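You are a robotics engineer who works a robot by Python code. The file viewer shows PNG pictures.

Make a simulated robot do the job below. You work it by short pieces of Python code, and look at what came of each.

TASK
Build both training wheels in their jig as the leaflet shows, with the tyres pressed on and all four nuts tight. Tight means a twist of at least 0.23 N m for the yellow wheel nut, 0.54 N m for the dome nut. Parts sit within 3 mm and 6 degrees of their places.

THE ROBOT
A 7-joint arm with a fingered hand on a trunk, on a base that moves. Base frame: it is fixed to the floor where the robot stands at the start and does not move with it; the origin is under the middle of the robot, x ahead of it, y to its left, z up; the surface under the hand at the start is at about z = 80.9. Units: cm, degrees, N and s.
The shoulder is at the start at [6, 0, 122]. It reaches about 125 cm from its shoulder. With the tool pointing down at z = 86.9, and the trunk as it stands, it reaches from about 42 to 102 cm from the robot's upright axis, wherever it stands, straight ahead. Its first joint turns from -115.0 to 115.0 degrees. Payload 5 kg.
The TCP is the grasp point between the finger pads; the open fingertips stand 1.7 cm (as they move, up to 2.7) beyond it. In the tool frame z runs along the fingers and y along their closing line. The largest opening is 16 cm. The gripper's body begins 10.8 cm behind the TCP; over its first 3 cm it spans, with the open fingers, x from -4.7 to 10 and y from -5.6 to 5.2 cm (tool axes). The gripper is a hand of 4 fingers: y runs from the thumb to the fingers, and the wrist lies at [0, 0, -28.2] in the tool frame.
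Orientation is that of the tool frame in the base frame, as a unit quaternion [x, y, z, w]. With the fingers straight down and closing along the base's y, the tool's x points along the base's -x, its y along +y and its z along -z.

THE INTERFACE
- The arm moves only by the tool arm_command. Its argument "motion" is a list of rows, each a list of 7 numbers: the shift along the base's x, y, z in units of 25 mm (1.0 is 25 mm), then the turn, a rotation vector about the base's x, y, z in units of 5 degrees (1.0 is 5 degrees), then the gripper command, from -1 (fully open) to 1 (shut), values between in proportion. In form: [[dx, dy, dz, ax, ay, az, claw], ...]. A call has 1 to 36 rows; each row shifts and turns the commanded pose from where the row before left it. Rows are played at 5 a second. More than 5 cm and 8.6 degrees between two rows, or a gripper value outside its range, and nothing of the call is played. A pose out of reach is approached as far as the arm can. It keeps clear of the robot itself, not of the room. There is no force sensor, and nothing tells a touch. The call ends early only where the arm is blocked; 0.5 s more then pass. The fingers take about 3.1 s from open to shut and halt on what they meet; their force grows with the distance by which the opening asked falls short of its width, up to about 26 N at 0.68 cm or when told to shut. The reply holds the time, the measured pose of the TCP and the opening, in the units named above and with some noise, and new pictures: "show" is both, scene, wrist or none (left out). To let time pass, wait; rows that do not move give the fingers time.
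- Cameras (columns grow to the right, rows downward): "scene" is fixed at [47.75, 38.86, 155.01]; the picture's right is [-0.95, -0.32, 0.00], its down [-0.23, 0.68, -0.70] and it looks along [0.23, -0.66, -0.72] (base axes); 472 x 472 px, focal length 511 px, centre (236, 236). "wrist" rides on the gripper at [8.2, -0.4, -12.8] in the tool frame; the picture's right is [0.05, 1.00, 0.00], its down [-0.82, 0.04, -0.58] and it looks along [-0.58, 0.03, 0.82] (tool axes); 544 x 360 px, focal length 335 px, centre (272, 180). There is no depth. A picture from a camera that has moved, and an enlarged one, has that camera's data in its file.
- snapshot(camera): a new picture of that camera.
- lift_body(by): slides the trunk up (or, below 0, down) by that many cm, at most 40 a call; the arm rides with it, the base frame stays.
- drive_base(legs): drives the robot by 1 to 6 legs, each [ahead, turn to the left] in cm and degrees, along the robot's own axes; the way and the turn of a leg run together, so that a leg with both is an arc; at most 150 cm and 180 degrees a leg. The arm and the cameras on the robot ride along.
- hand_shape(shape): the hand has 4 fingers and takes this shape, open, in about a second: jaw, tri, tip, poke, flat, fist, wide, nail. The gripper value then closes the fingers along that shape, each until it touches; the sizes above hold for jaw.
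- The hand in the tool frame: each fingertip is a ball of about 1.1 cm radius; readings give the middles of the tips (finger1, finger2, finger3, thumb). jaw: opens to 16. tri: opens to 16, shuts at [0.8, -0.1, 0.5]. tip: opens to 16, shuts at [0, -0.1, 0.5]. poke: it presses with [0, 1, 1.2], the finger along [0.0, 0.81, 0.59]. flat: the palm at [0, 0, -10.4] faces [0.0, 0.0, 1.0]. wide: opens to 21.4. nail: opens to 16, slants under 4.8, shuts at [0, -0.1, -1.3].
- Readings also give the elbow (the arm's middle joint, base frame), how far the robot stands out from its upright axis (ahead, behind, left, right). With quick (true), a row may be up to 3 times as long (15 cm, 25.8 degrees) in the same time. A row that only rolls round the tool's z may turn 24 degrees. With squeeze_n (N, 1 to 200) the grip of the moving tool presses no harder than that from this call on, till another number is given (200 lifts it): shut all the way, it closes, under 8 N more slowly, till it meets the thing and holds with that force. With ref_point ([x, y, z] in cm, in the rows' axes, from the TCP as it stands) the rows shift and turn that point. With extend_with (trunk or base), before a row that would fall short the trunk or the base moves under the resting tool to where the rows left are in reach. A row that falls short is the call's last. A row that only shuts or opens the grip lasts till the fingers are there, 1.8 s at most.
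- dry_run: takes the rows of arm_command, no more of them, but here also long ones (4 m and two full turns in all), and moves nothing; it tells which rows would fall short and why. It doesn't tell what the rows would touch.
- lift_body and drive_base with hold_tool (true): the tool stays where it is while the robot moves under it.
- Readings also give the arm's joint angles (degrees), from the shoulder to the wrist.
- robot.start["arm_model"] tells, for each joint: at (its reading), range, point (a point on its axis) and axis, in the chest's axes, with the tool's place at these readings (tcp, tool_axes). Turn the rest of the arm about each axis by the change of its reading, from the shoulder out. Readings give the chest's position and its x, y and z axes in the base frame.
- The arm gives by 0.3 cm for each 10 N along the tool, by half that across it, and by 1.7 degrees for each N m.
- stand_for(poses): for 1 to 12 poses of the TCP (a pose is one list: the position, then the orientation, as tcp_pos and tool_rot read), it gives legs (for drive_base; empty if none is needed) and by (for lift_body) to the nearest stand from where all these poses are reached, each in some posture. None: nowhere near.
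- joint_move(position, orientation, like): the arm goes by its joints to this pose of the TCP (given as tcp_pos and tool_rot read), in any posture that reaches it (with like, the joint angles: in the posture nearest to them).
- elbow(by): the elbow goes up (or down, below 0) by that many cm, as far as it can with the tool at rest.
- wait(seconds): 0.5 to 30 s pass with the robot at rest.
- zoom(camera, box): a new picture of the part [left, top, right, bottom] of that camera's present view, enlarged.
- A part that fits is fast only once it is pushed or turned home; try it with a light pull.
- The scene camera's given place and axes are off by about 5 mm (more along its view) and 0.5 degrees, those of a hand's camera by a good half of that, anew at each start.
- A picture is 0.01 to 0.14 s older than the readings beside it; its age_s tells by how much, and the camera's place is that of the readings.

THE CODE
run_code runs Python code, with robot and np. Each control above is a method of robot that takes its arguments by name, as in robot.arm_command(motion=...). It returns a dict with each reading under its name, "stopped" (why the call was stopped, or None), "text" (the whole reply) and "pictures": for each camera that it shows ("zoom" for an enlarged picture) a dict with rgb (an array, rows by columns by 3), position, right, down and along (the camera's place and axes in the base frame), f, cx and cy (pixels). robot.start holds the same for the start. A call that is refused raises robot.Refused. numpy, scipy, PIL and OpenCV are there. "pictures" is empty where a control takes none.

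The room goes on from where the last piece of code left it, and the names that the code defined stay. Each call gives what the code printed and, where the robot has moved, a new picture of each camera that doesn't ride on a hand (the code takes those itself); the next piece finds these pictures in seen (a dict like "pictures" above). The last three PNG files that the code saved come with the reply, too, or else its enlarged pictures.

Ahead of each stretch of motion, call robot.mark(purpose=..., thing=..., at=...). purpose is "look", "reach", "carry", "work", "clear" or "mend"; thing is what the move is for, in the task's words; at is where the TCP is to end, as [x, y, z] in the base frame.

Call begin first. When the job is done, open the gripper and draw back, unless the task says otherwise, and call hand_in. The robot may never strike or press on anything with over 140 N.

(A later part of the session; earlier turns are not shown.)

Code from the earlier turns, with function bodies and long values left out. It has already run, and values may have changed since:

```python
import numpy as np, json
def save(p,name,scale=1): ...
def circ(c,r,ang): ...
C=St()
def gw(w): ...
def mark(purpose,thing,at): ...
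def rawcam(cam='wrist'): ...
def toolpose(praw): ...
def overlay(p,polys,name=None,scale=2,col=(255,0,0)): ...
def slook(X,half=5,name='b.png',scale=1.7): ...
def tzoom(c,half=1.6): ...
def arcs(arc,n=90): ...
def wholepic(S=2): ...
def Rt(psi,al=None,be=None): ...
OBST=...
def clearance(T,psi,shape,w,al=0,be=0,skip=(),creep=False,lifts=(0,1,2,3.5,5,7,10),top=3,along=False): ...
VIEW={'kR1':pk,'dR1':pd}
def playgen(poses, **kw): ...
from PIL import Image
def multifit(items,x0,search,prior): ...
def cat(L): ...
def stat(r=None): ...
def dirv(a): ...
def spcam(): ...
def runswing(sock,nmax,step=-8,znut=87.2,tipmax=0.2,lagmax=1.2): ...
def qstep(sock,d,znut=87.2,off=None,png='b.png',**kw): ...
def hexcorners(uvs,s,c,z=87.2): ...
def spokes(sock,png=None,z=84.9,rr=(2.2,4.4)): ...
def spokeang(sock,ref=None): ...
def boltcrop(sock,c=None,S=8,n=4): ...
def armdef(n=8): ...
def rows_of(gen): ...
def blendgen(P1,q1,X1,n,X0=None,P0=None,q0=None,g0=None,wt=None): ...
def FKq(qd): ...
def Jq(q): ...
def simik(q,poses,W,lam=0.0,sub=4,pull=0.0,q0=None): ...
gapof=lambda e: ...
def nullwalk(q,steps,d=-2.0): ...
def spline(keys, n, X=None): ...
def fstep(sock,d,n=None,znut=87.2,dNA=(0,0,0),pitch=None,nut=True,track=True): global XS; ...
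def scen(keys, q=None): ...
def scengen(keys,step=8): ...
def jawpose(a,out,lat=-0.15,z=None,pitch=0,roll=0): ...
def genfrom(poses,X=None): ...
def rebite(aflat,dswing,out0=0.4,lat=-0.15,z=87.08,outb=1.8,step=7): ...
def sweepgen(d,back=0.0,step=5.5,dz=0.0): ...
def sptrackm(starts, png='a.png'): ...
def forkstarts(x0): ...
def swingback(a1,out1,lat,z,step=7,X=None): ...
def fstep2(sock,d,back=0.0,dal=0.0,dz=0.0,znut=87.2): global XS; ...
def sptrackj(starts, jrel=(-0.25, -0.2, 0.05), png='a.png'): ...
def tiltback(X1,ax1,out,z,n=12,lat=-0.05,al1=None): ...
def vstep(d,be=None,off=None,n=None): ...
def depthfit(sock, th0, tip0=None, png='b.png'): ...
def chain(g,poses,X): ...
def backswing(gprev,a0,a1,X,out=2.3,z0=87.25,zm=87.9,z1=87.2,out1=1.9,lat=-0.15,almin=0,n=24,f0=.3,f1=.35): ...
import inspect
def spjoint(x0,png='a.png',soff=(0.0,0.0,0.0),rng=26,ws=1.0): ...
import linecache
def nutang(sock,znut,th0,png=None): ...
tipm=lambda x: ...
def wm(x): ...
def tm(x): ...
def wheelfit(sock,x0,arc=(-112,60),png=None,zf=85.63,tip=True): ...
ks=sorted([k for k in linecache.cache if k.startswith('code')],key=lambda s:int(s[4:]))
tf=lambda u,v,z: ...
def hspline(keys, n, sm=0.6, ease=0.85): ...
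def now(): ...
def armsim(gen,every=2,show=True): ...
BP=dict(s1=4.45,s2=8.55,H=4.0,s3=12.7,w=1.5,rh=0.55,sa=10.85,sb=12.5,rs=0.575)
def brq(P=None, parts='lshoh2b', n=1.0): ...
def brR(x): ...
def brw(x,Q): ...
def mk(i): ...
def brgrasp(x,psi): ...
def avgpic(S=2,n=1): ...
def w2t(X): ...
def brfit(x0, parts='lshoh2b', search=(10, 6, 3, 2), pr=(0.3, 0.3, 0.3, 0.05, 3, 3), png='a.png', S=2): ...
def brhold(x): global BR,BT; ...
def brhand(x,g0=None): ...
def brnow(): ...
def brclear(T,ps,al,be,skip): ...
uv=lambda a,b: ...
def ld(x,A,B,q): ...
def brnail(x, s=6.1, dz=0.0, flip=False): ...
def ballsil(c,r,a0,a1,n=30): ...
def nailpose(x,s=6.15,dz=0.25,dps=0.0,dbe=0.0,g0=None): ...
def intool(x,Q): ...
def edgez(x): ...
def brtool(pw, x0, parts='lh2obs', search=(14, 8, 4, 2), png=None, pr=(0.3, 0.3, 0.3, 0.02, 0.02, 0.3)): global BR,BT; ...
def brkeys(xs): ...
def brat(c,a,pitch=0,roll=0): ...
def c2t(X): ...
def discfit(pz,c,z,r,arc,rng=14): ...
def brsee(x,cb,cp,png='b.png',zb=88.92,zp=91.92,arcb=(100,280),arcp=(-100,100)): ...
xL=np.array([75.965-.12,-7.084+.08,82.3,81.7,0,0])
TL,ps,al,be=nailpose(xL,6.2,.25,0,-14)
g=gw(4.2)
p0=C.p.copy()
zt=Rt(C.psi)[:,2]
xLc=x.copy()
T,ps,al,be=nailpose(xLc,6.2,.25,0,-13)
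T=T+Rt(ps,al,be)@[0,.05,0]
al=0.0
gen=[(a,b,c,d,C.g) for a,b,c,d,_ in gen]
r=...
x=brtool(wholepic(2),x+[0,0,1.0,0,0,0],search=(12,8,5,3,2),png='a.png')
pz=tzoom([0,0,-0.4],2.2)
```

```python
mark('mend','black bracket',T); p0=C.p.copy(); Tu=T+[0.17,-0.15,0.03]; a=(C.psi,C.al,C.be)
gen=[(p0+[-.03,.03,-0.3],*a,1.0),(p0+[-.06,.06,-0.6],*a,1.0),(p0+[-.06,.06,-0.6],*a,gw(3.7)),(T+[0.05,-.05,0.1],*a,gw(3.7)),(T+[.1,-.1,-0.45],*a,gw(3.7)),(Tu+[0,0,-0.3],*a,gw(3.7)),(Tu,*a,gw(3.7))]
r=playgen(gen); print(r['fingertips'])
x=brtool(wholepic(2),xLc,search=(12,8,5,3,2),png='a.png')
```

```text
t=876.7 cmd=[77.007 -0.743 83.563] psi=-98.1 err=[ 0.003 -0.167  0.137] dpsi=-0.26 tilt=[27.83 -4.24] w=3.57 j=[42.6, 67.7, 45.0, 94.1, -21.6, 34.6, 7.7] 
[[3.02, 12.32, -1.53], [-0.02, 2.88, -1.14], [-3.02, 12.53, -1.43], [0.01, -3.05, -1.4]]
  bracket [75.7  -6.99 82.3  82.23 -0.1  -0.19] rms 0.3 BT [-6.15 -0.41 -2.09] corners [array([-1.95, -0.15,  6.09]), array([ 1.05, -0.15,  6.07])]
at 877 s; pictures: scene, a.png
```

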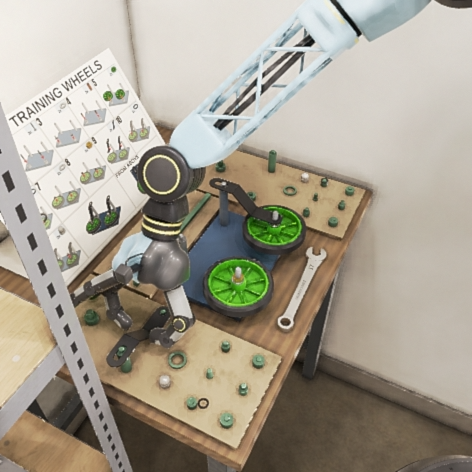

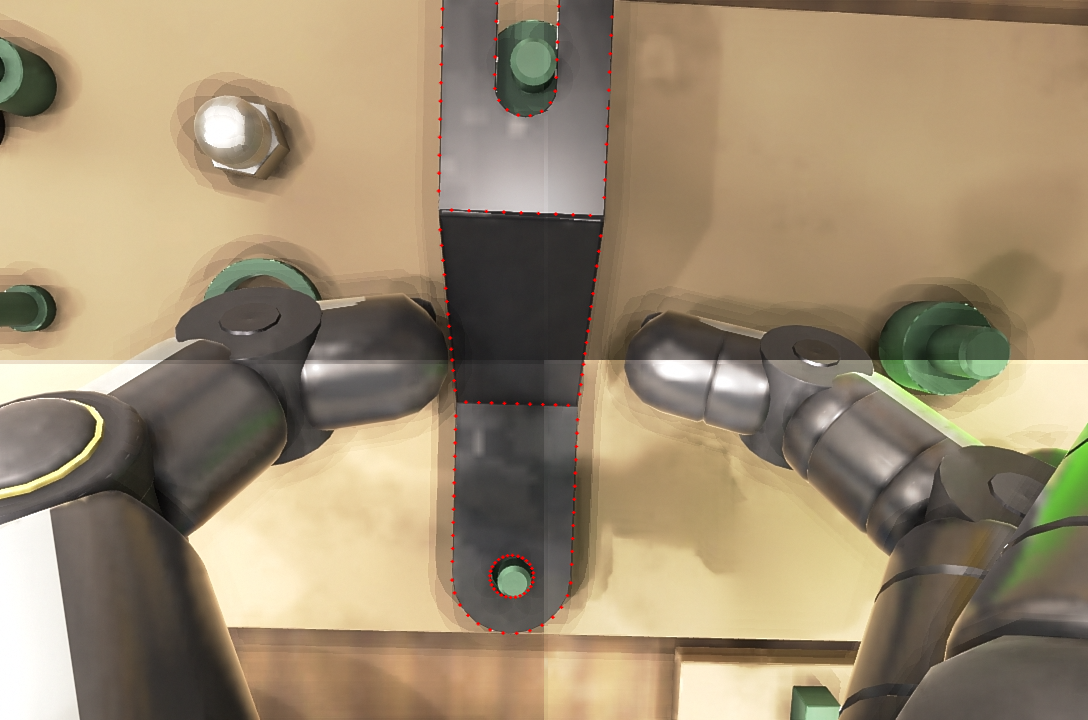

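```python
p0=C.p.copy(); d=Rt(C.psi)@[0,-0.27,0]+[0,0,-0.15]
r=playgen([(p0+d*k,*a,C.g) for k in (0.6,1)])
x=brtool(wholepic(2),x,search=(6,3,2),png=None)
```

```text
t=877.3 cmd=[76.739 -0.705 83.413] psi=-98.1 err=[-0.019 -0.165  0.187] dpsi=-0.26 tilt=[27.83 -4.24] w=3.57 j=[42.7, 67.6, 44.9, 94.6, -21.6, 34.1, 7.7] 
  bracket [75.63 -7.04 82.14 82.37  0.03  0.13] rms 0.32 BT [-6.21 -0.2  -2.11] corners [array([-1.75, -0.21,  6.13]), array([ 1.25, -0.18,  6.12])]
at 877 s; pictures: scene, 4648_zoom.png, 4649_zoom.png, 4650_zoom.png
```

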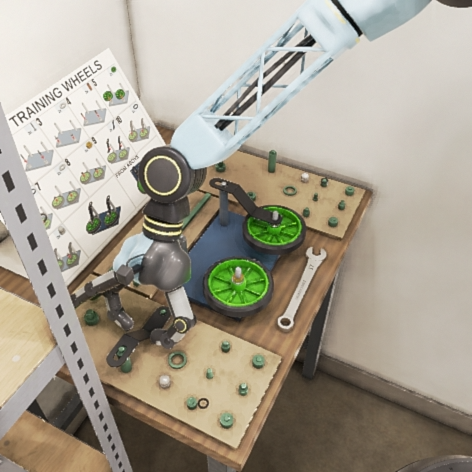

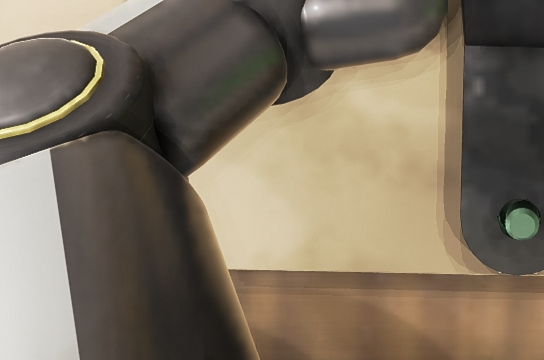

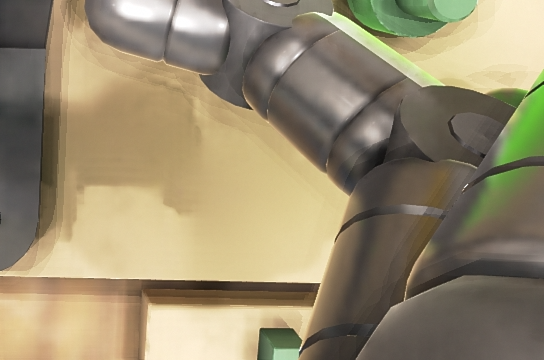

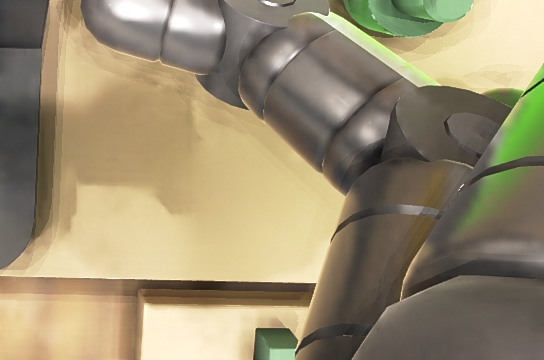

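```python
r=playgen([(C.p.copy(),*a,1.0)]*3,squeeze_n=7); print(r['fingertips'])
x=brtool(wholepic(2),x,search=(6,3,2),png=None); p0=C.p.copy()
r=playgen([(p0+np.array([.07,-.07,0])*k+[0,0,dz],*a,1.0) for k,dz in ((.4,0.12),(.8,0.3),(1,0.55),(1,0.85),(1,1.1))]); print(r['fingertips'])
x=brtool(wholepic(2),x+[0,0,1.0,0,0,0],search=(12,8,5,3,2),png='a.png'); pz=tzoom([0,0,-0.4],2.2); save(pz,'b.png',1.5)
```

```text
t=879.0 cmd=[76.739 -0.705 83.413] psi=-98.1 err=[ 0.101 -0.205  0.227] dpsi=0.32 tilt=[28.38 -3.74] w=2.14 j=[42.9, 68.1, 45.3, 94.1, -21.5, 35.0, 7.1] 
[[2.95, 10.68, -0.17], [-0.03, 1.98, -1.23], [-3.03, 10.84, -0.18], [0.0, -2.66, -1.38]]
  bracket [75.61 -6.95 82.21 81.84 -0.03 -0.02] rms 0.29 BT [-6.09 -0.24 -2.12] corners [array([-1.73, -0.18,  6.04]), array([ 1.27, -0.18,  6.04])]
t=880.5 cmd=[76.809 -0.775 84.513] psi=-98.1 err=[ 0.001 -0.075  0.217] dpsi=0.32 tilt=[28.37 -3.9 ] w=2.01 j=[43.1, 67.2, 45.7, 94.4, -21.1, 35.5, 7.2] 
[[2.95, 10.92, -0.31], [0.03, 1.89, -1.06], [-3.03, 10.79, -0.21], [0.0, -2.66, -1.38]]
  bracket [75.76 -6.99 83.31 83.08 -0.69  2.25] rms 0.24 BT [-6.06 -0.16 -2.11] corners [array([-1.74, -0.16,  6.03]), array([ 1.26, -0.03,  6.04])]
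at 881 s; pictures: scene, a.png, b.png
```

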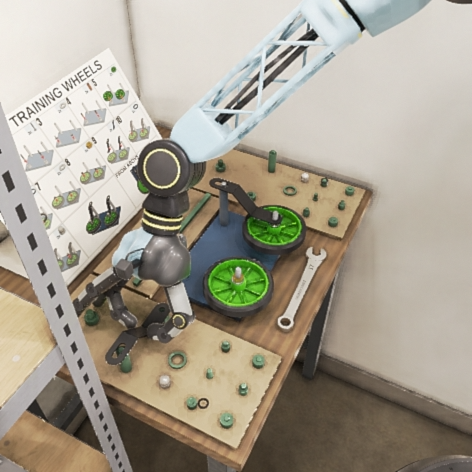

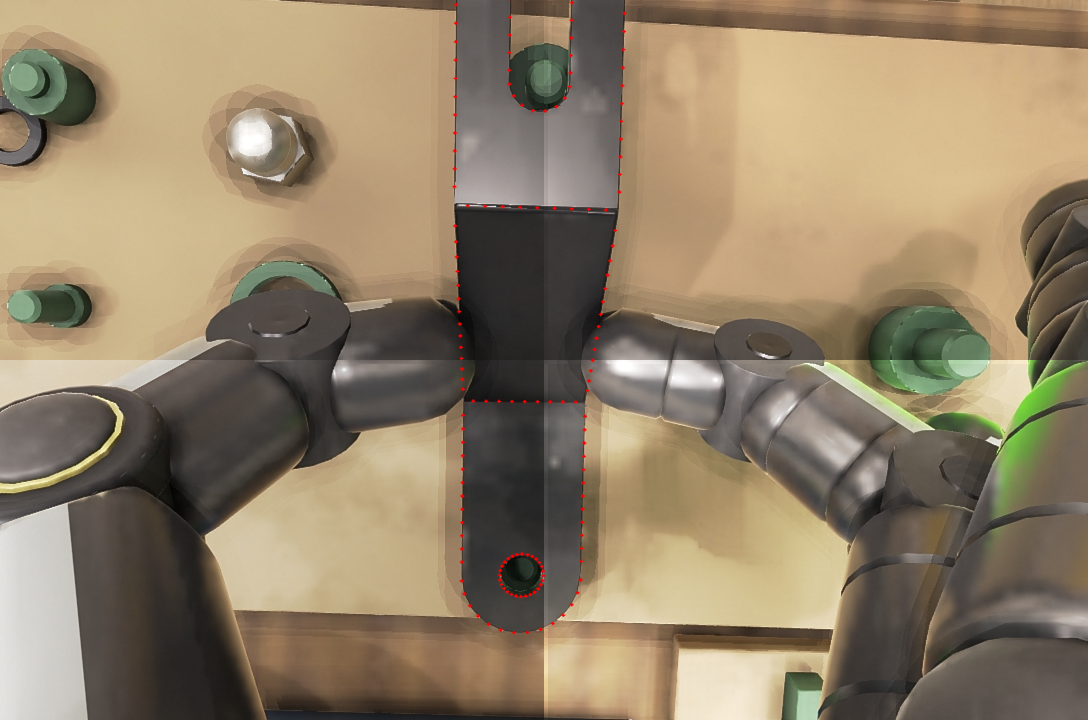

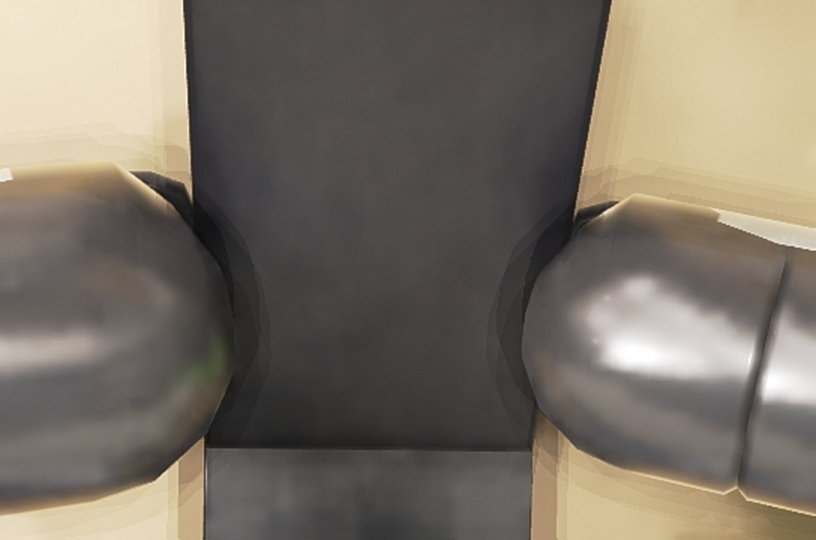

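```python
def brobst(x):
    Q=np.array([[s,t,np.interp(s,[BP['s1'],BP['s2']],[0,BP['H']])] for s in np.arange(-1.3,14.2,.3) for t in (-1.5,-.75,0,.75,1.5)]); P=brw(np.array(x,float),Q)
    from scipy.spatial import cKDTree
    tr=cKDTree(P); return lambda X:tr.query(X)[0]
for k in ('yL','yR','brR','brL'): OBST.pop(k,None)
OBST['bkR']=brobst([62.68,-31.3,87.42,-8.13,0,0])
AL=np.array([64.80,-15.38]); xE=np.array([*AL,89.9,-8.13,0,0]); c0=brw(x,[6.2,0,1.6])[0]; cE=brw(xE,[6.2,0,1.6])[0]
keys=brkeys([brat(c0+[0,-0.2,3],82),brat([75.0,-3.5,93.5],66),brat([72.0,-10.5,95.3],22),brat(cE+[0,0.8,2.6],-6),xE])
gen=hspline(keys,30,sm=1.2); gen=[(a_,b,c,d,1.0) for a_,b,c,d,_ in gen]; res=armsim(gen)
for (T,ps,al,be,g),(q,e) in list(zip(gen,res))[1::2]: print(T.round(1),round(ps),round(be),q.round(0),gapof(e),clearance(T,ps,'nail',2,al,be,lifts=(0,),top=1,creep=True),brclear(T,ps,al,be,()))
T,ps,al,be,g=gen[-1]; print(clearance(T-[0,0,2.6],ps,'nail',2,al,be,lifts=(0,),top=4,creep=True),clearance(T-[0,0,2.6],ps,'nail',4.2,al,be,lifts=(0,),top=3))
```

```text
max step 1.2 cm 5.7 deg | min gap 24.0 min elbow z 139 end j [ 26.  40.  13. 124.  23. -15.  57.] min|j6| 0
[76.8 -0.8 85.1] -98 30 [ 44.  67.  46.  95. -21.  35.   7.] 24.8 [(2.99, 'mat', 'idle')] [(0.83, 'supL'), (3.44, 'upright')]
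[76.8 -0.9 86.3] -99 30 [ 44.  66.  47.  96. -21.  34.   8.] 24.5 [(4.08, 'supL', 'thumb')] [(2.02, 'supL'), (3.56, 'upright')]
[76.6 -1.3 88. ] -101 31 [ 46.  64.  47.  98. -20.  32.   9.] 24.1 [(4.84, 'supL', 'thumb')] [(3.69, 'supL'), (3.93, 'upright')]
[76.2 -2.  89.9] -105 31 [ 47.  61.  47. 101. -18.  29.  12.] 24.0 [(6.4, 'supL', 'thumb')] [(4.77, 'upright'), (4.84, 'wheelL')]
[75.6 -3.  92. ] -112 31 [ 48.  57.  46. 105. -16.  26.  16.] 24.1 [(6.31, 'posts', 'idle')] [(5.35, 'wheelL'), (5.93, 'upright')]
[74.9 -4.5 93.4] -120 31 [ 49.  53.  45. 109. -13.  20.  22.] 24.7 [(4.72, 'posts', 'creep')] [(6.04, 'wheelL'), (6.14, 'posts')]
[74.1 -6.3 93.9] -131 31 [ 48.  49.  41. 113. -10.  12.  29.] 26.2 [(2.02, 'posts', 'creep')] [(5.31, 'wheelL'), (6.39, 'posts')]
[73.3 -8.1 94.3] -143 31 [ 46.  45.  37. 117.  -5.   5.  36.] 28.5 [(-0.08, 'posts', 'creep')] [(4.41, 'wheelL'), (6.6, 'posts')]
[ 72.5 -10.   94.8] -154 31 [ 43.  41.  32. 120.   1.  -0.  42.] 31.3 [(1.76, 'posts', 'creep')] [(4.21, 'wheelL'), (6.08, 'posts')]
[ 71.9 -11.8  94.7] -165 31 [ 38.  39.  26. 122.   7.  -5.  47.] 34.3 [(4.13, 'posts', 'creep')] [(4.01, 'wheelL'), (5.38, 'posts')]
[ 71.5 -13.6  94.3] -175 31 [ 33.  37.  20. 124.  13.  -9.  52.] 37.0 [(4.32, 'posts', 'mid')] [(3.61, 'wheelL'), (4.64, 'posts')]
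[ 71.2 -15.   93.8] -183 31 [ 28.  37.  16. 124.  20. -11.  54.] 39.3 [(4.4, 'posts', 'mid')] [(3.11, 'wheelL'), (4.08, 'posts')]
[ 71.  -15.9  92.8] -187 31 [ 26.  38.  13. 124.  22. -13.  56.] 40.1 [(4.28, 'posts', 'mid')] [(2.14, 'wheelL'), (3.11, 'posts')]
[ 71.  -16.3  91.8] -188 31 [ 26.  39.  13. 124.  23. -14.  56.] 39.9 [(3.23, 'bkR', 'idle')] [(1.09, 'wheelL'), (2.08, 'posts')]
[ 71.  -16.5  91.2] -189 31 [ 26.  40.  13. 124.  23. -15.  57.] 39.8 [(2.65, 'bkR', 'idle')] [(0.5, 'wheelL'), (1.58, 'posts')]
[(0.4, 'wheelR', 'creep'), (1.09, 'bkR', 'idle'), (2.65, 'wheelL', 'thumb'), (2.93, 'posts', 'idle')] [(1.09, 'bkR', 'idle'), (1.88, 'wheelR', 'idle'), (2.61, 'wheelL', 'thumb')]
at 881 s; pictures: none, as the robot has not moved
```

```python
keys=brkeys([brat(c0+[0,-0.2,3],82),brat([75.0,-3.5,95.3],66),brat([72.0,-10.5,96.6],22),brat(cE+[0,0.8,2.8],-6),xE])
gen=hspline(keys,32,sm=1.2); gen=[(a_,b,c,d,1.0) for a_,b,c,d,_ in gen]; res=armsim(gen)
print(min(clearance(T,ps,'nail',2,al,be,lifts=(0,),top=1,creep=True)[0] for T,ps,al,be,g in gen))
mark('carry','black bracket',gen[-1][0]-[0,0,2.5]); r=playgen(gen); stat(); print(r['fingertips'])
x=brtool(wholepic(2),xE,search=(16,10,6,3,2),png='a.png'); vh,vb,vp=brsee(x,AL,[75.85,-16.95])
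```

```text
max step 1.3 cm 5.7 deg | min gap 24.0 min elbow z 139 end j [ 26.  40.  13. 124.  23. -15.  57.] min|j6| 0
(1.4, 'posts', 'creep')
t=887.2 cmd=[ 70.988 -16.511  91.184] psi=-188.7 err=[-0.078 -0.139  0.166] dpsi=0.40 tilt=[ -6.49 -28.26] w=1.88 j=[26.1, 39.6, 13.2, 123.5, 24.2, -14.1, 55.1] 
  elbow [37.94, -14.37, 157.53] wall gap 39.9 chest [0.01, 0.03, 122.01] out [73.9, 31.0, 35.0, 35.0]
[[2.99, 9.44, 0.39], [0.03, 1.89, -1.06], [-2.98, 9.48, 0.38], [-0.02, -2.48, -1.27]]
  bracket [ 64.83 -15.37  89.85  -8.64  -0.82  -0.81] rms 0.28 BT [-6.06 -0.18 -2.06] corners [array([-1.72, -0.  ,  6.06]), array([1.28, 0.08, 6.06])]
  hole [ 64.82 -15.37] bolt [ 64.84 -15.4 ] bolt-hole (s,t) [ 0.03 -0.02] pin (s,t) [11.09  0.02]
at 887 s; pictures: scene, a.png, b.png
```

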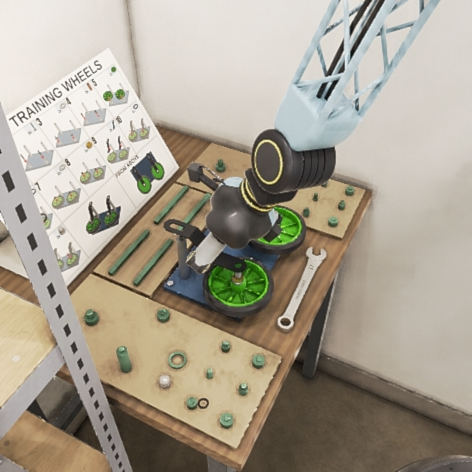

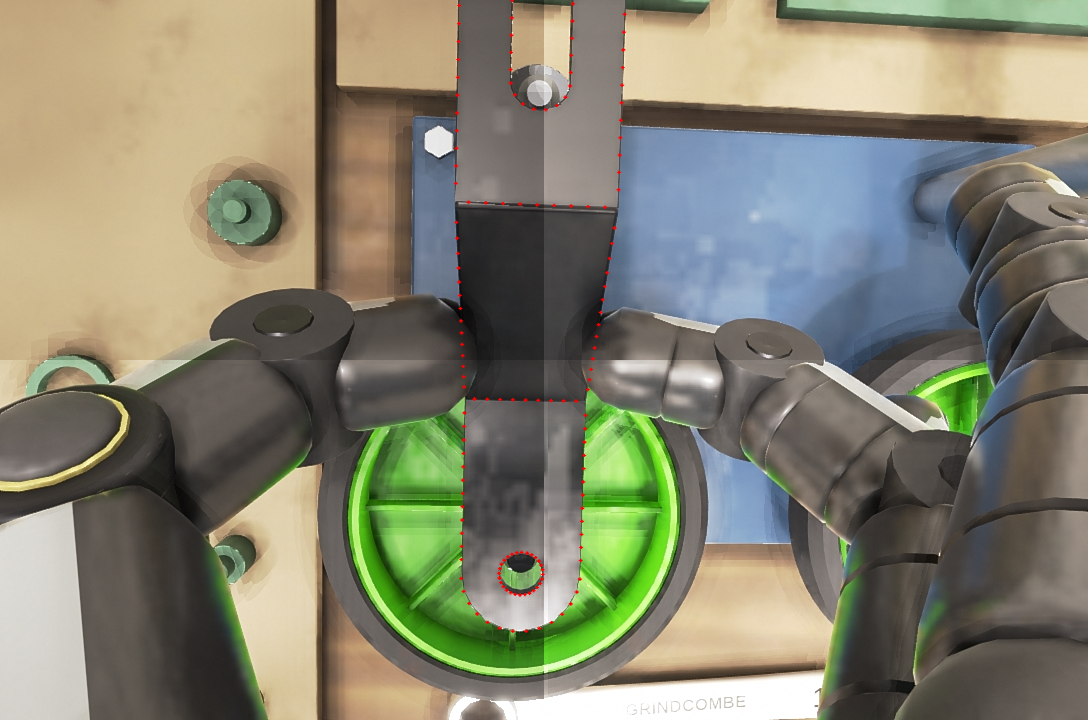

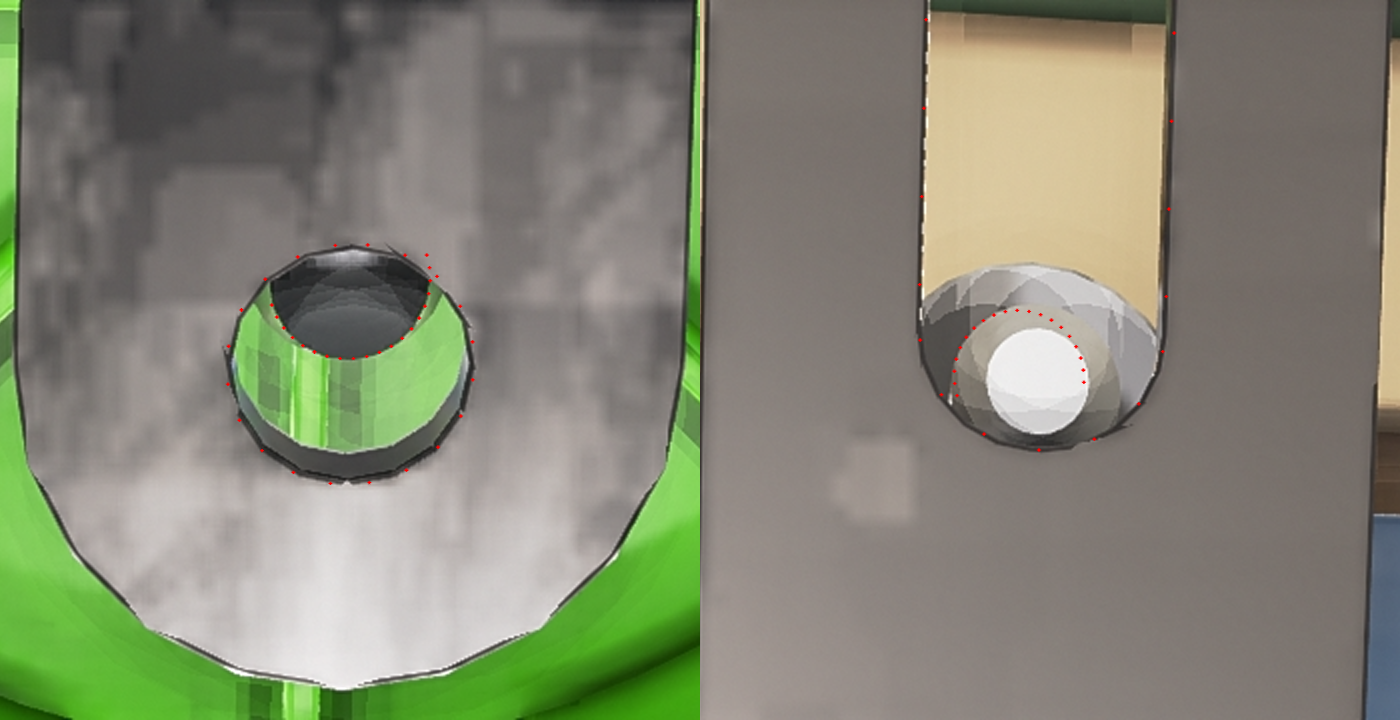

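```python
p0=C.p.copy(); dxy=0.02*dirv(-8.13)-0.04*dirv(81.87)
r=playgen([(p0+dxy*k+[0,0,-dz],C.psi-0.15,C.al,C.be+0.5,1.0) for k,dz in ((0.7,0.2),(1,0.5),(1,0.75),(1,1.0),(1,1.25))]); print(r['fingertips'])
x=brtool(wholepic(2),x+np.r_[dxy[:2],-1.25,0,0,0],search=(12,8,4,2),png=None)
pa=tzoom(c2t(x[:3])[0],1.6); pb=tzoom(c2t(brw(x,[11.2,0,BP['H']]))[0],1.6); Image.fromarray(np.hstack([pa['rgb'],pb['rgb']])).save('b.png'); slook([69.5,-16,89],8,'a.png',1.8)
```

```text
t=888.6 cmd=[ 71.003 -16.553  89.934] psi=-188.9 err=[-0.003 -0.117  0.046] dpsi=0.18 tilt=[ -6.83 -28.71] w=1.88 j=[25.5, 41.2, 12.6, 123.6, 21.4, -16.4, 58.3] 
[[2.99, 9.44, 0.39], [0.03, 1.89, -1.06], [-2.98, 9.48, 0.38], [-0.02, -2.48, -1.27]]
  bracket [ 64.81 -15.4   88.74  -8.64  -2.22  -0.51] rms 0.35 BT [-6.   -0.17 -2.25] corners [array([-1.73, -0.  ,  6.06]), array([1.27, 0.1 , 6.07])]
at 889 s; pictures: scene, b.png, a.png
```

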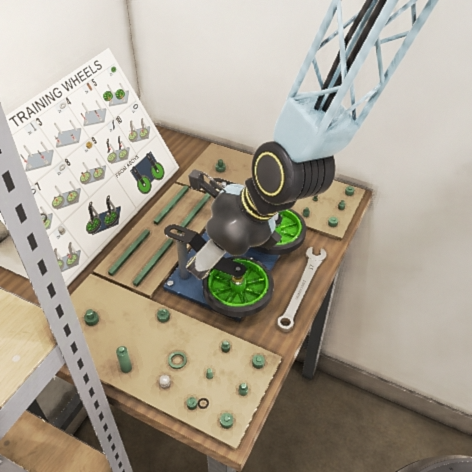

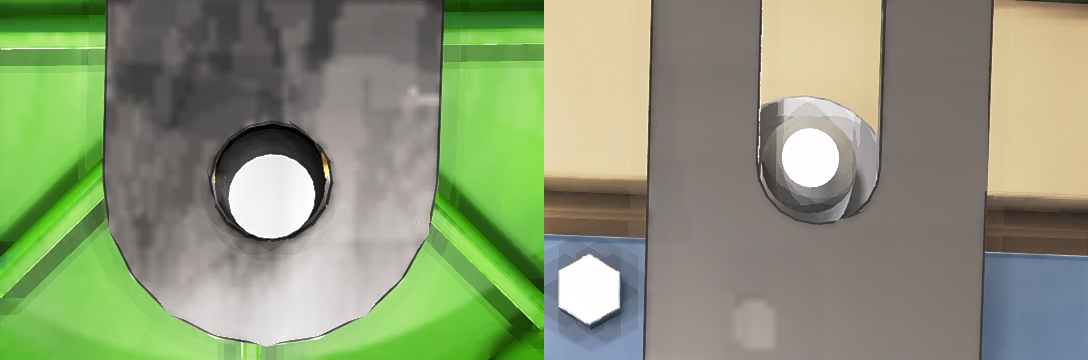

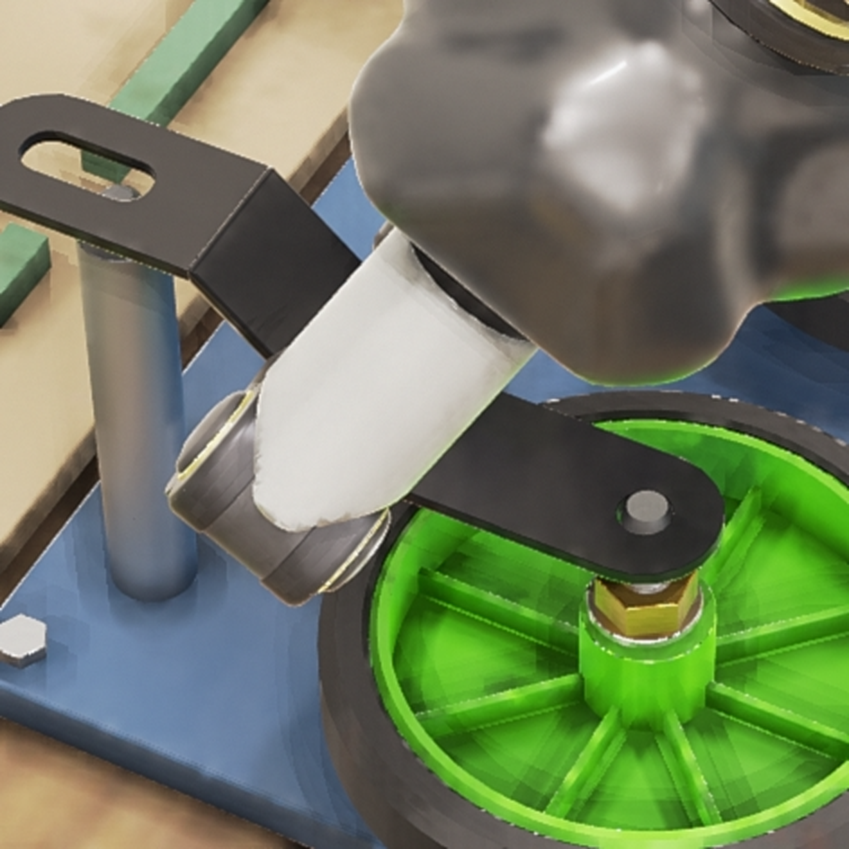

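```python
h=brhand([x[0],x[1],87.42,x[3]+0.35,0,0]); gen=hspline([now(),h],6); gen=[(a_,b,c,d,1.0) for a_,b,c,d,_ in gen]; r=playgen(gen); print(r['fingertips'])
x=brtool(wholepic(2),brnow(),search=(8,4,2),png=None)
pa=tzoom(c2t(x[:3])[0],1.6); pb=tzoom(c2t(brw(x,[11.2,0,BP['H']]))[0],1.6); Image.fromarray(np.hstack([pa['rgb'],pb['rgb']])).save('b.png'); slook([69.5,-16,88.5],8,'a.png',1.8)
```

```text
t=890.1 cmd=[ 70.957 -16.521  88.852] psi=-188.7 err=[-0.067 -0.059  0.118] dpsi=-0.01 tilt=[ -6.41 -30.58] w=1.88 j=[28.9, 43.1, 15.9, 124.4, 18.1, -20.6, 59.5] 
[[2.99, 9.44, 0.39], [0.03, 1.89, -1.06], [-2.98, 9.48, 0.38], [-0.02, -2.48, -1.27]]
  bracket [ 64.8  -15.4   87.49  -8.25  -0.23  -0.02] rms 0.23 BT [-5.97 -0.16 -2.31] corners [array([-1.73, -0.04,  6.05]), array([1.27, 0.06, 6.05])]
at 890 s; pictures: scene, b.png, a.png
```

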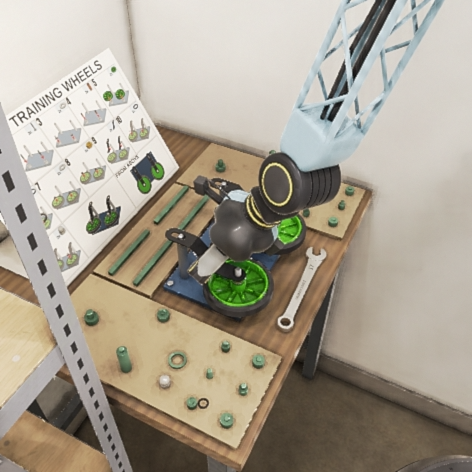

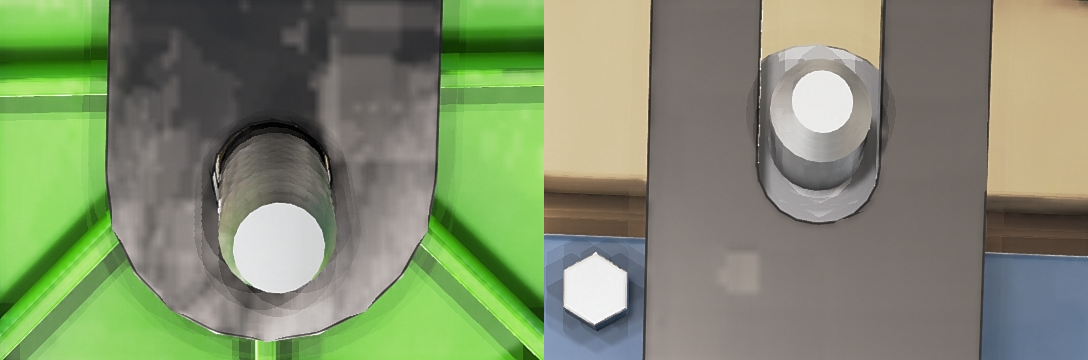

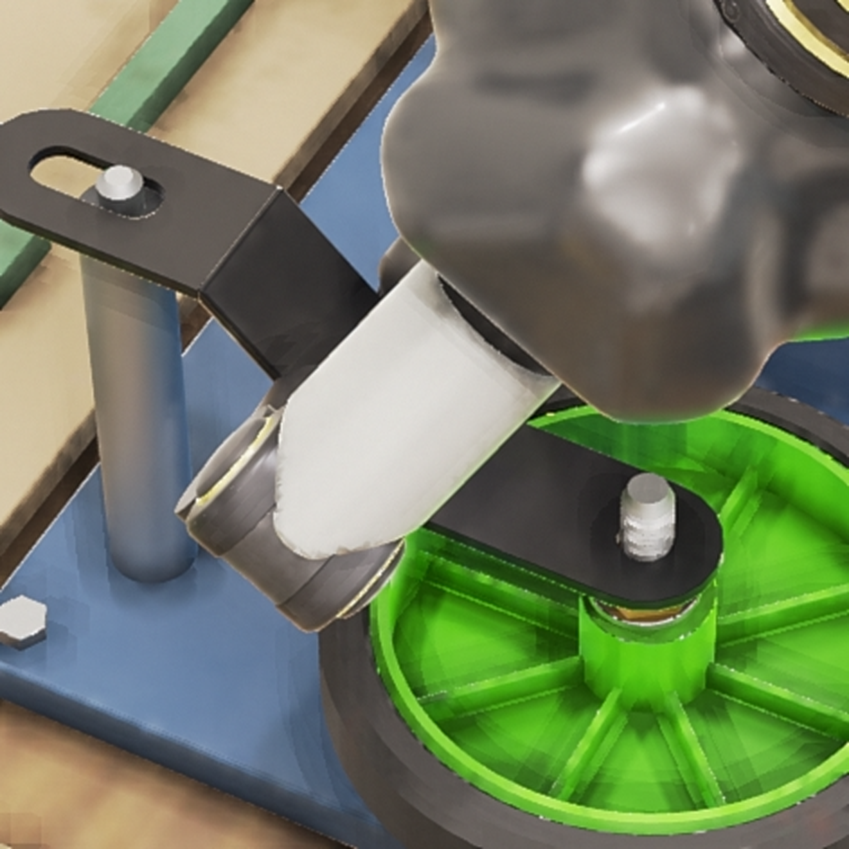

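```python
OBST['bkL']=brobst([64.95,-15.44,87.42,-8.13,0,0])
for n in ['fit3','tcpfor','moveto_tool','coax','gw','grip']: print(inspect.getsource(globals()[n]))
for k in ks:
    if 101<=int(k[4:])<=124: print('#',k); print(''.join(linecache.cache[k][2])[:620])
```

```text
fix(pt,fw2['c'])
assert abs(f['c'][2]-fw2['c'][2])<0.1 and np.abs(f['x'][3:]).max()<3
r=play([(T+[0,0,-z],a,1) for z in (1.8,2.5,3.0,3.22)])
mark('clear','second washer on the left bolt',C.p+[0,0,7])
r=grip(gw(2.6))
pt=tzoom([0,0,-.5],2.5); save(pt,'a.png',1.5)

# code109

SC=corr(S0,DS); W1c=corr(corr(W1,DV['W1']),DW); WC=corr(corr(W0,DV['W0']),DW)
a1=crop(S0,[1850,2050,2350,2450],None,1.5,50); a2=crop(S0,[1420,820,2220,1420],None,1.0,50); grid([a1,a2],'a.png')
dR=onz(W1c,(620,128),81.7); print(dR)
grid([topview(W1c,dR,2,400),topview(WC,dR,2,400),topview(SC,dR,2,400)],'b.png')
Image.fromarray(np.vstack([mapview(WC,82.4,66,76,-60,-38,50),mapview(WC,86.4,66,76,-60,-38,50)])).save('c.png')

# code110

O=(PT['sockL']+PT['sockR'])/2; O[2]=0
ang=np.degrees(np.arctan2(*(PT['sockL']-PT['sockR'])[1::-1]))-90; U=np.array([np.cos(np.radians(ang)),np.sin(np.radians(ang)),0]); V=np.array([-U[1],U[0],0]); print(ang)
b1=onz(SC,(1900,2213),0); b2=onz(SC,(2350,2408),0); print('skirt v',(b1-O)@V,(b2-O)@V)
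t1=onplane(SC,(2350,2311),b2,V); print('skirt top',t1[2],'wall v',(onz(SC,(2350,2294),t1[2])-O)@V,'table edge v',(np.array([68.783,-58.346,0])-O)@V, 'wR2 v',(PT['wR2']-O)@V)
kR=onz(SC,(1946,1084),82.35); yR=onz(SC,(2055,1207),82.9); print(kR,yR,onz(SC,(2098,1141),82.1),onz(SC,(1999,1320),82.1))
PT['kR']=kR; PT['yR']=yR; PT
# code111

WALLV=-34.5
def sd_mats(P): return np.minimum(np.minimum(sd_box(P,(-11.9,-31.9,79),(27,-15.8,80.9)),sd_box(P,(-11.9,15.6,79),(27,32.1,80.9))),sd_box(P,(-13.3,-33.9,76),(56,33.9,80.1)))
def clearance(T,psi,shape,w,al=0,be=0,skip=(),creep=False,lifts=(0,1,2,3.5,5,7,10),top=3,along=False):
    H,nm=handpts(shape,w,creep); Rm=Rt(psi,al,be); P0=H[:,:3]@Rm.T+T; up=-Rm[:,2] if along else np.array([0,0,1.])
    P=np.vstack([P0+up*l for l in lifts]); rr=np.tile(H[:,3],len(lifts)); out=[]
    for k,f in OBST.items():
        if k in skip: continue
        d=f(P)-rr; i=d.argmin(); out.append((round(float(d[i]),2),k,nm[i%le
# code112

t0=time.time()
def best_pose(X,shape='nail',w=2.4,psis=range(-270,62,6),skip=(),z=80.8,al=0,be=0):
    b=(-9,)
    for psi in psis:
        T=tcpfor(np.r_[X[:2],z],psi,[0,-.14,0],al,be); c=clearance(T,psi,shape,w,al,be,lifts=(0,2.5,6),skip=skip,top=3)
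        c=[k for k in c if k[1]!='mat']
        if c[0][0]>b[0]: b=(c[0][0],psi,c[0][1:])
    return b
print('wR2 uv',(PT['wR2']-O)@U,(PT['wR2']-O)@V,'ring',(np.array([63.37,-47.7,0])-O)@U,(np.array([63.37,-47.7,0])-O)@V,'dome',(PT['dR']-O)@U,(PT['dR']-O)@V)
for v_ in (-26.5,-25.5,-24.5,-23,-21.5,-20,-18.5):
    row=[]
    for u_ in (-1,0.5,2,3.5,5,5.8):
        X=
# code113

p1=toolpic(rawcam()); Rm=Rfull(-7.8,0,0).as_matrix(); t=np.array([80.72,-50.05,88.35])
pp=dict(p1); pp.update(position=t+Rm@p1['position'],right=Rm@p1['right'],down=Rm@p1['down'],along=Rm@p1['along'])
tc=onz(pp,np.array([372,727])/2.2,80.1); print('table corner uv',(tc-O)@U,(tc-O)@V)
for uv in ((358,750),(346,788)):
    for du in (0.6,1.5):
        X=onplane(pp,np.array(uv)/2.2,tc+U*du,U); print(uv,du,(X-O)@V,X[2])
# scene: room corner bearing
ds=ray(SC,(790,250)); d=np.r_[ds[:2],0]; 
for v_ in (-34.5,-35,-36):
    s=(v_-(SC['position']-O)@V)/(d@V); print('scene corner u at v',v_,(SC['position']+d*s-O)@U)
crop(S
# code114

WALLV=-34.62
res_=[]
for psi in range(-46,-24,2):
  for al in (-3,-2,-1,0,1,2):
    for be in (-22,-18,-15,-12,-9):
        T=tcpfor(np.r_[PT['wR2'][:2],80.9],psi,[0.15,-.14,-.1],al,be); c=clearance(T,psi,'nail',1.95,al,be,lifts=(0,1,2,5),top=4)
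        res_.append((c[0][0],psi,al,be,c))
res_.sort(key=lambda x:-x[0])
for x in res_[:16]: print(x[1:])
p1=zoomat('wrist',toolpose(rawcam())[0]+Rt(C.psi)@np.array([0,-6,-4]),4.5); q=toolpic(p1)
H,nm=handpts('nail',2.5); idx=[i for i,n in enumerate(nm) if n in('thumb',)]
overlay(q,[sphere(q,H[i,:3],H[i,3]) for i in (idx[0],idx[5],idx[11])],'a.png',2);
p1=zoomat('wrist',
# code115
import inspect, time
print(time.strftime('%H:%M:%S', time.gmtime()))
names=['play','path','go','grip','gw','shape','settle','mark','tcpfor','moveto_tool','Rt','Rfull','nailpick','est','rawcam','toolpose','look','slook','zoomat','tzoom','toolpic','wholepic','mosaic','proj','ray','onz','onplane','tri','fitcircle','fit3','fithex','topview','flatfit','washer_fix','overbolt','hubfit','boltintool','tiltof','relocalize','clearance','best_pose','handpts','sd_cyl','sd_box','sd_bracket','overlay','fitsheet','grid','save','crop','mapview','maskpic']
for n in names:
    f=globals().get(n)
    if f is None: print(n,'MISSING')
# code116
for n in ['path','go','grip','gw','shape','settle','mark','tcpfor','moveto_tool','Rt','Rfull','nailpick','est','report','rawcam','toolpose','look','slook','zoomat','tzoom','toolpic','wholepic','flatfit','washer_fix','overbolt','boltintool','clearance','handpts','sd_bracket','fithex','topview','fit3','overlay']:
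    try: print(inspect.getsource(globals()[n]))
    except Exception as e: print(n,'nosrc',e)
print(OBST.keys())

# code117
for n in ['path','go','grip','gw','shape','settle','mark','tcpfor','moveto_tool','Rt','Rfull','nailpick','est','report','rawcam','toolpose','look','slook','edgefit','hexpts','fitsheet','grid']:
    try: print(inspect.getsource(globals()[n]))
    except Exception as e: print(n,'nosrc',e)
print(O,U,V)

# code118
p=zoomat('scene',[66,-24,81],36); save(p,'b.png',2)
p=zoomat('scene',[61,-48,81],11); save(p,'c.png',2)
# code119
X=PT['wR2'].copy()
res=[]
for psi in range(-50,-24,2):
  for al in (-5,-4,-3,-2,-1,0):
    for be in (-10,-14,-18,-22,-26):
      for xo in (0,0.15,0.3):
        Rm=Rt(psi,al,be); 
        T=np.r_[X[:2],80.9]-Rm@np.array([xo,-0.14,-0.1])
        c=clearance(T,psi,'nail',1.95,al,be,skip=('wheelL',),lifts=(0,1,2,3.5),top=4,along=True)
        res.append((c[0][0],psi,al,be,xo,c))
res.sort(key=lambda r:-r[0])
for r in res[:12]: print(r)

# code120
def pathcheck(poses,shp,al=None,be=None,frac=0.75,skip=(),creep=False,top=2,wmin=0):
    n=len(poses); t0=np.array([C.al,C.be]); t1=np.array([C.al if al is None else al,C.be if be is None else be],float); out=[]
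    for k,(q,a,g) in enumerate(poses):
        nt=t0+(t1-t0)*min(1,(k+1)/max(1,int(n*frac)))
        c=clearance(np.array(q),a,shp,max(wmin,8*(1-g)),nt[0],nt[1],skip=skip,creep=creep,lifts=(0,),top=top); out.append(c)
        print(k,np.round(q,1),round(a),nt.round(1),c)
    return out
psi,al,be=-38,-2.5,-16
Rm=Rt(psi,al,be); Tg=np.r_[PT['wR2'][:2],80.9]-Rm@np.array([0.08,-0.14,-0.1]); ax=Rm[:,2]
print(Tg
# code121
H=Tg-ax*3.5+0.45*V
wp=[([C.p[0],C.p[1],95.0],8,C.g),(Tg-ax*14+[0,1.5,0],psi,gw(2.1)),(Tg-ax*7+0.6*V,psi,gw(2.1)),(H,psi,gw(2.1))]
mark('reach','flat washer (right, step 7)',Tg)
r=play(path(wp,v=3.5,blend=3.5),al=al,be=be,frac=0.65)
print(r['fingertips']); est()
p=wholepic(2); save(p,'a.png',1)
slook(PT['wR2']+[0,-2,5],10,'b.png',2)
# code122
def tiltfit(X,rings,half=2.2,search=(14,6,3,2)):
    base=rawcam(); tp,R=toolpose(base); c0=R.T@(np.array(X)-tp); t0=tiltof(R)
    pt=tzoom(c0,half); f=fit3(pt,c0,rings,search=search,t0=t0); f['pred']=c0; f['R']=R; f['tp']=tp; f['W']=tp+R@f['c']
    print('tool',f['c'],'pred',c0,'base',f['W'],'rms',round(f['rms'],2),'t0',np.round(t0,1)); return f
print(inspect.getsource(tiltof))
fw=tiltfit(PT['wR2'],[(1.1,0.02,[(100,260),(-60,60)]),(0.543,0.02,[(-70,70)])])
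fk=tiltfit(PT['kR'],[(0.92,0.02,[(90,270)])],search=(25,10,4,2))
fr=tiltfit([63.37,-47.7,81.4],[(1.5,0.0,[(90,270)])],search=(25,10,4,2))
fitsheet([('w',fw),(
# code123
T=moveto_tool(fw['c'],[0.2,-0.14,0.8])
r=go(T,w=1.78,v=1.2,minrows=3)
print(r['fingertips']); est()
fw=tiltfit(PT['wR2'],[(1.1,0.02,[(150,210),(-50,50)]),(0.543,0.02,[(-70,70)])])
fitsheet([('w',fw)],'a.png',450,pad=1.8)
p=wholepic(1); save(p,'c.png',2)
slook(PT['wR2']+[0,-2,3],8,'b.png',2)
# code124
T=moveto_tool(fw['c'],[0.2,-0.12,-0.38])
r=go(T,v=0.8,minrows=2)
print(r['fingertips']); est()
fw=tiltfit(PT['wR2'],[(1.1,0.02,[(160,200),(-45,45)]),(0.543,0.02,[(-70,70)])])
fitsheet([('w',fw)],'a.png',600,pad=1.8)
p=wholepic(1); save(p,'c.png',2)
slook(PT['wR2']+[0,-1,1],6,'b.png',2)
at 890 s; pictures: none, as the robot has not moved
```

```python
pw3,cp3,(tp3,R3)=VIEW['left2']; 
def cm(x,r,dz=0,arc=None): return (circ([x[0],x[1],x[2]+dz],r,arcs(arc,40))-tp3)@R3,(circ([x[0],x[1],x[2]+dz],r,arcs(arc,40)+.01)-tp3)@R3
x0=np.array([63.5,5.7,81.1,0.92,0.54]); m=lambda x:cat([cm(x,x[3],0,[(70,330)]),cm(x,x[4])])
xk,rms=multifit([(pw3,m)],x0,(16,8,4,2),lambda x:(x-x0)*[.3,.3,100,.3,.3]); print(xk,rms)
im=overlay(pw3,[m(xk)[0]],None,3); Image.fromarray(im[330:1050,150:1650]).save('a.png')
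def search(X,psis,als,bes,w,skip,off=(0,-.14,-.1),shape='nail',top=6,lifts=(0,1,2,4)):
    out=[]
    for ps in psis:
        best=None
        for al in als:
            for be in bes:
                T=np.array(X)-Rt(ps,al,be)@np.array(off); c=[k for k in clearance(T,ps,shape,w,al,be,skip=skip,lifts=lifts,top=4,along=True)]
                if best is None or c[0][0]>best[0][0][0]: best=(c,ps,al,be)
        out.append(best)
    for c,ps,al,be in out: print(ps,al,be,c[:3])
search([63.51,5.68,81.0],list(range(-185,-125,10))+list(range(-5,56,10)),(-3,0),(-10,0,10),2.5,('kL',))
```

```text
[63.553  5.513 81.1    0.71   0.714] 0.44723185467304155
-185 -3 10 [(-0.22, 'slpL', 'mid'), (0.28, 'pegkL', 'thumb'), (0.46, 'mat', 'idle')]
-175 -3 10 [(-0.88, 'slpL', 'mid'), (0.46, 'mat', 'idle'), (0.57, 'pegkL', 'thumb')]
-165 -3 -10 [(-0.77, 'slpL', 'mid'), (0.46, 'mat', 'idle'), (0.57, 'pegkL', 'thumb')]
-155 -3 -10 [(-0.06, 'slpL', 'mid'), (0.46, 'mat', 'idle'), (0.84, 'pegkL', 'thumb')]
-145 -3 -10 [(0.46, 'mat', 'idle'), (0.68, 'pgL4', 'thumb'), (0.69, 'slpL', 'mid')]
-135 -3 -10 [(0.0, 'pgL4', 'thumb'), (0.41, 'pegkL', 'mid'), (0.46, 'mat', 'idle')]
-5 0 -10 [(-0.4, 'slpL', 'thumb'), (0.42, 'pegkL', 'mid'), (2.34, 'pgL4', 'mid')]
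5 0 -10 [(-1.1, 'slpL', 'thumb'), (0.72, 'pegkL', 'mid'), (1.92, 'pgL4', 'mid')]
15 0 10 [(-0.97, 'slpL', 'thumb'), (0.74, 'pegkL', 'mid'), (1.7, 'upright', 'wrist')]
25 0 10 [(-0.24, 'slpL', 'thumb'), (0.79, 'pegkL', 'thumb'), (1.43, 'pgL4', 'mid')]
35 0 10 [(0.52, 'pegkL', 'thumb'), (0.53, 'slpL', 'thumb'), (0.83, 'pgL4', 'mid')]
45 -3 10 [(0.28, 'pgL4', 'mid'), (0.29, 'pegkL', 'thumb'), (1.21, 'slpL', 'thumb')]
55 -3 10 [(-0.28, 'pgL4', 'mid'), (-0.02, 'pegkL', 'thumb'), (0.43, 'dL', 'thumb')]
at 890 s; pictures: a.png
```

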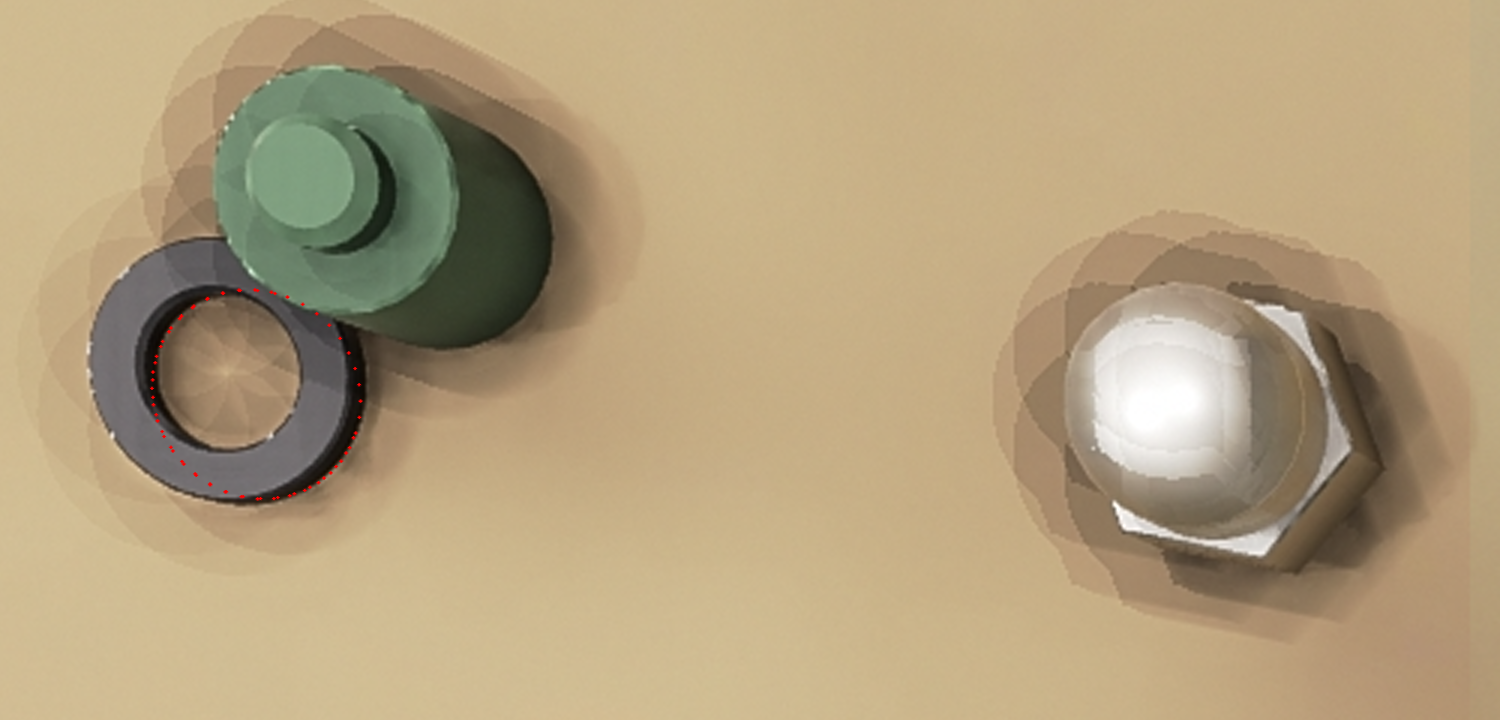

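```python
for be_ in (-5,0,6): search([63.45,5.66,81.0],(-150,-146,-142),(-3,),(be_,),2.5,('kL',))
print('kR'); search([56.65,-52.35,82.0],list(range(-310,-245,10)),(0,),(15,20,25,30),2.5,('kR',)); search([56.65,-52.35,82.0],list(range(-130,-65,10)),(0,),(-10,-15,-20),2.5,('kR',))
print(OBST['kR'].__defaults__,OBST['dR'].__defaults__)
```

```text
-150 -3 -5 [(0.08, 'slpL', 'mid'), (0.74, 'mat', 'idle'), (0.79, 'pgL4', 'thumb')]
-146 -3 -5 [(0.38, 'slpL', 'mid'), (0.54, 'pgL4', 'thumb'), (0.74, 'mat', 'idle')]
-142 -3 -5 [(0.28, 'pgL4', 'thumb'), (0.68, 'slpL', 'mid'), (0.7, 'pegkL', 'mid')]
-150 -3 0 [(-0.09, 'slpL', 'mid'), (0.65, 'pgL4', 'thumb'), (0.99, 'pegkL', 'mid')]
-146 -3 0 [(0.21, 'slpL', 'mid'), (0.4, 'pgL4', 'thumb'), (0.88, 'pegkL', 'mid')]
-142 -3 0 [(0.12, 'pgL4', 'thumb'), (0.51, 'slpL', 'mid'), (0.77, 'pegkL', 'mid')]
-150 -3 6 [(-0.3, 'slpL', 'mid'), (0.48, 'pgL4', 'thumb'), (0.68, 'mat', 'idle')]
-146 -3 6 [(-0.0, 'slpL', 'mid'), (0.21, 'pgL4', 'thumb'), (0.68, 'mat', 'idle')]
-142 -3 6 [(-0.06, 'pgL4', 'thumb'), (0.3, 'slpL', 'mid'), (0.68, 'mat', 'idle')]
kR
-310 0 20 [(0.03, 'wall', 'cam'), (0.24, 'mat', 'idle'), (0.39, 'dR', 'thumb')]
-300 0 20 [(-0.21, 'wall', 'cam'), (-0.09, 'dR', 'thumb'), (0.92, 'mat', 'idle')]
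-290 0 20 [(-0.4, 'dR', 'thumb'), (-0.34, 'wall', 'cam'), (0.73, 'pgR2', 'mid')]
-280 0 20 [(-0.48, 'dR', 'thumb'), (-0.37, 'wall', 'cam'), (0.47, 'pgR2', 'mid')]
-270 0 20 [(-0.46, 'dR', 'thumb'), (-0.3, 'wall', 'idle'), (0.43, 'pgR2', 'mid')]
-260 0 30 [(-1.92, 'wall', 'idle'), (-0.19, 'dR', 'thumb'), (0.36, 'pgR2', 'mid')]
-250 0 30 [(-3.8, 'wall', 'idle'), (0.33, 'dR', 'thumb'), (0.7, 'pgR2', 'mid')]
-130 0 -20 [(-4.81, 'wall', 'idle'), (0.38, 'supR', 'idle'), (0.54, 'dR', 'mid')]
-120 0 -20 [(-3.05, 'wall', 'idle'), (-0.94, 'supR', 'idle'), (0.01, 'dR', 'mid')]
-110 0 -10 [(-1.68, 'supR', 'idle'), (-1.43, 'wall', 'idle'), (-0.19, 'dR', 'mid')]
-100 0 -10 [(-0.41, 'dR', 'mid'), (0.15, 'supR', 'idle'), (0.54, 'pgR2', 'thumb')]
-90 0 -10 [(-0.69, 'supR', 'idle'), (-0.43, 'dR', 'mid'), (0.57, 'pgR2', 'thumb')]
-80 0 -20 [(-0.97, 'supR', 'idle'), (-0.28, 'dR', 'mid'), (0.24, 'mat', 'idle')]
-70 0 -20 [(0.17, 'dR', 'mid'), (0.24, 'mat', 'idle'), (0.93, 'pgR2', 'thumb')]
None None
at 890 s; pictures: none, as the robot has not moved
```

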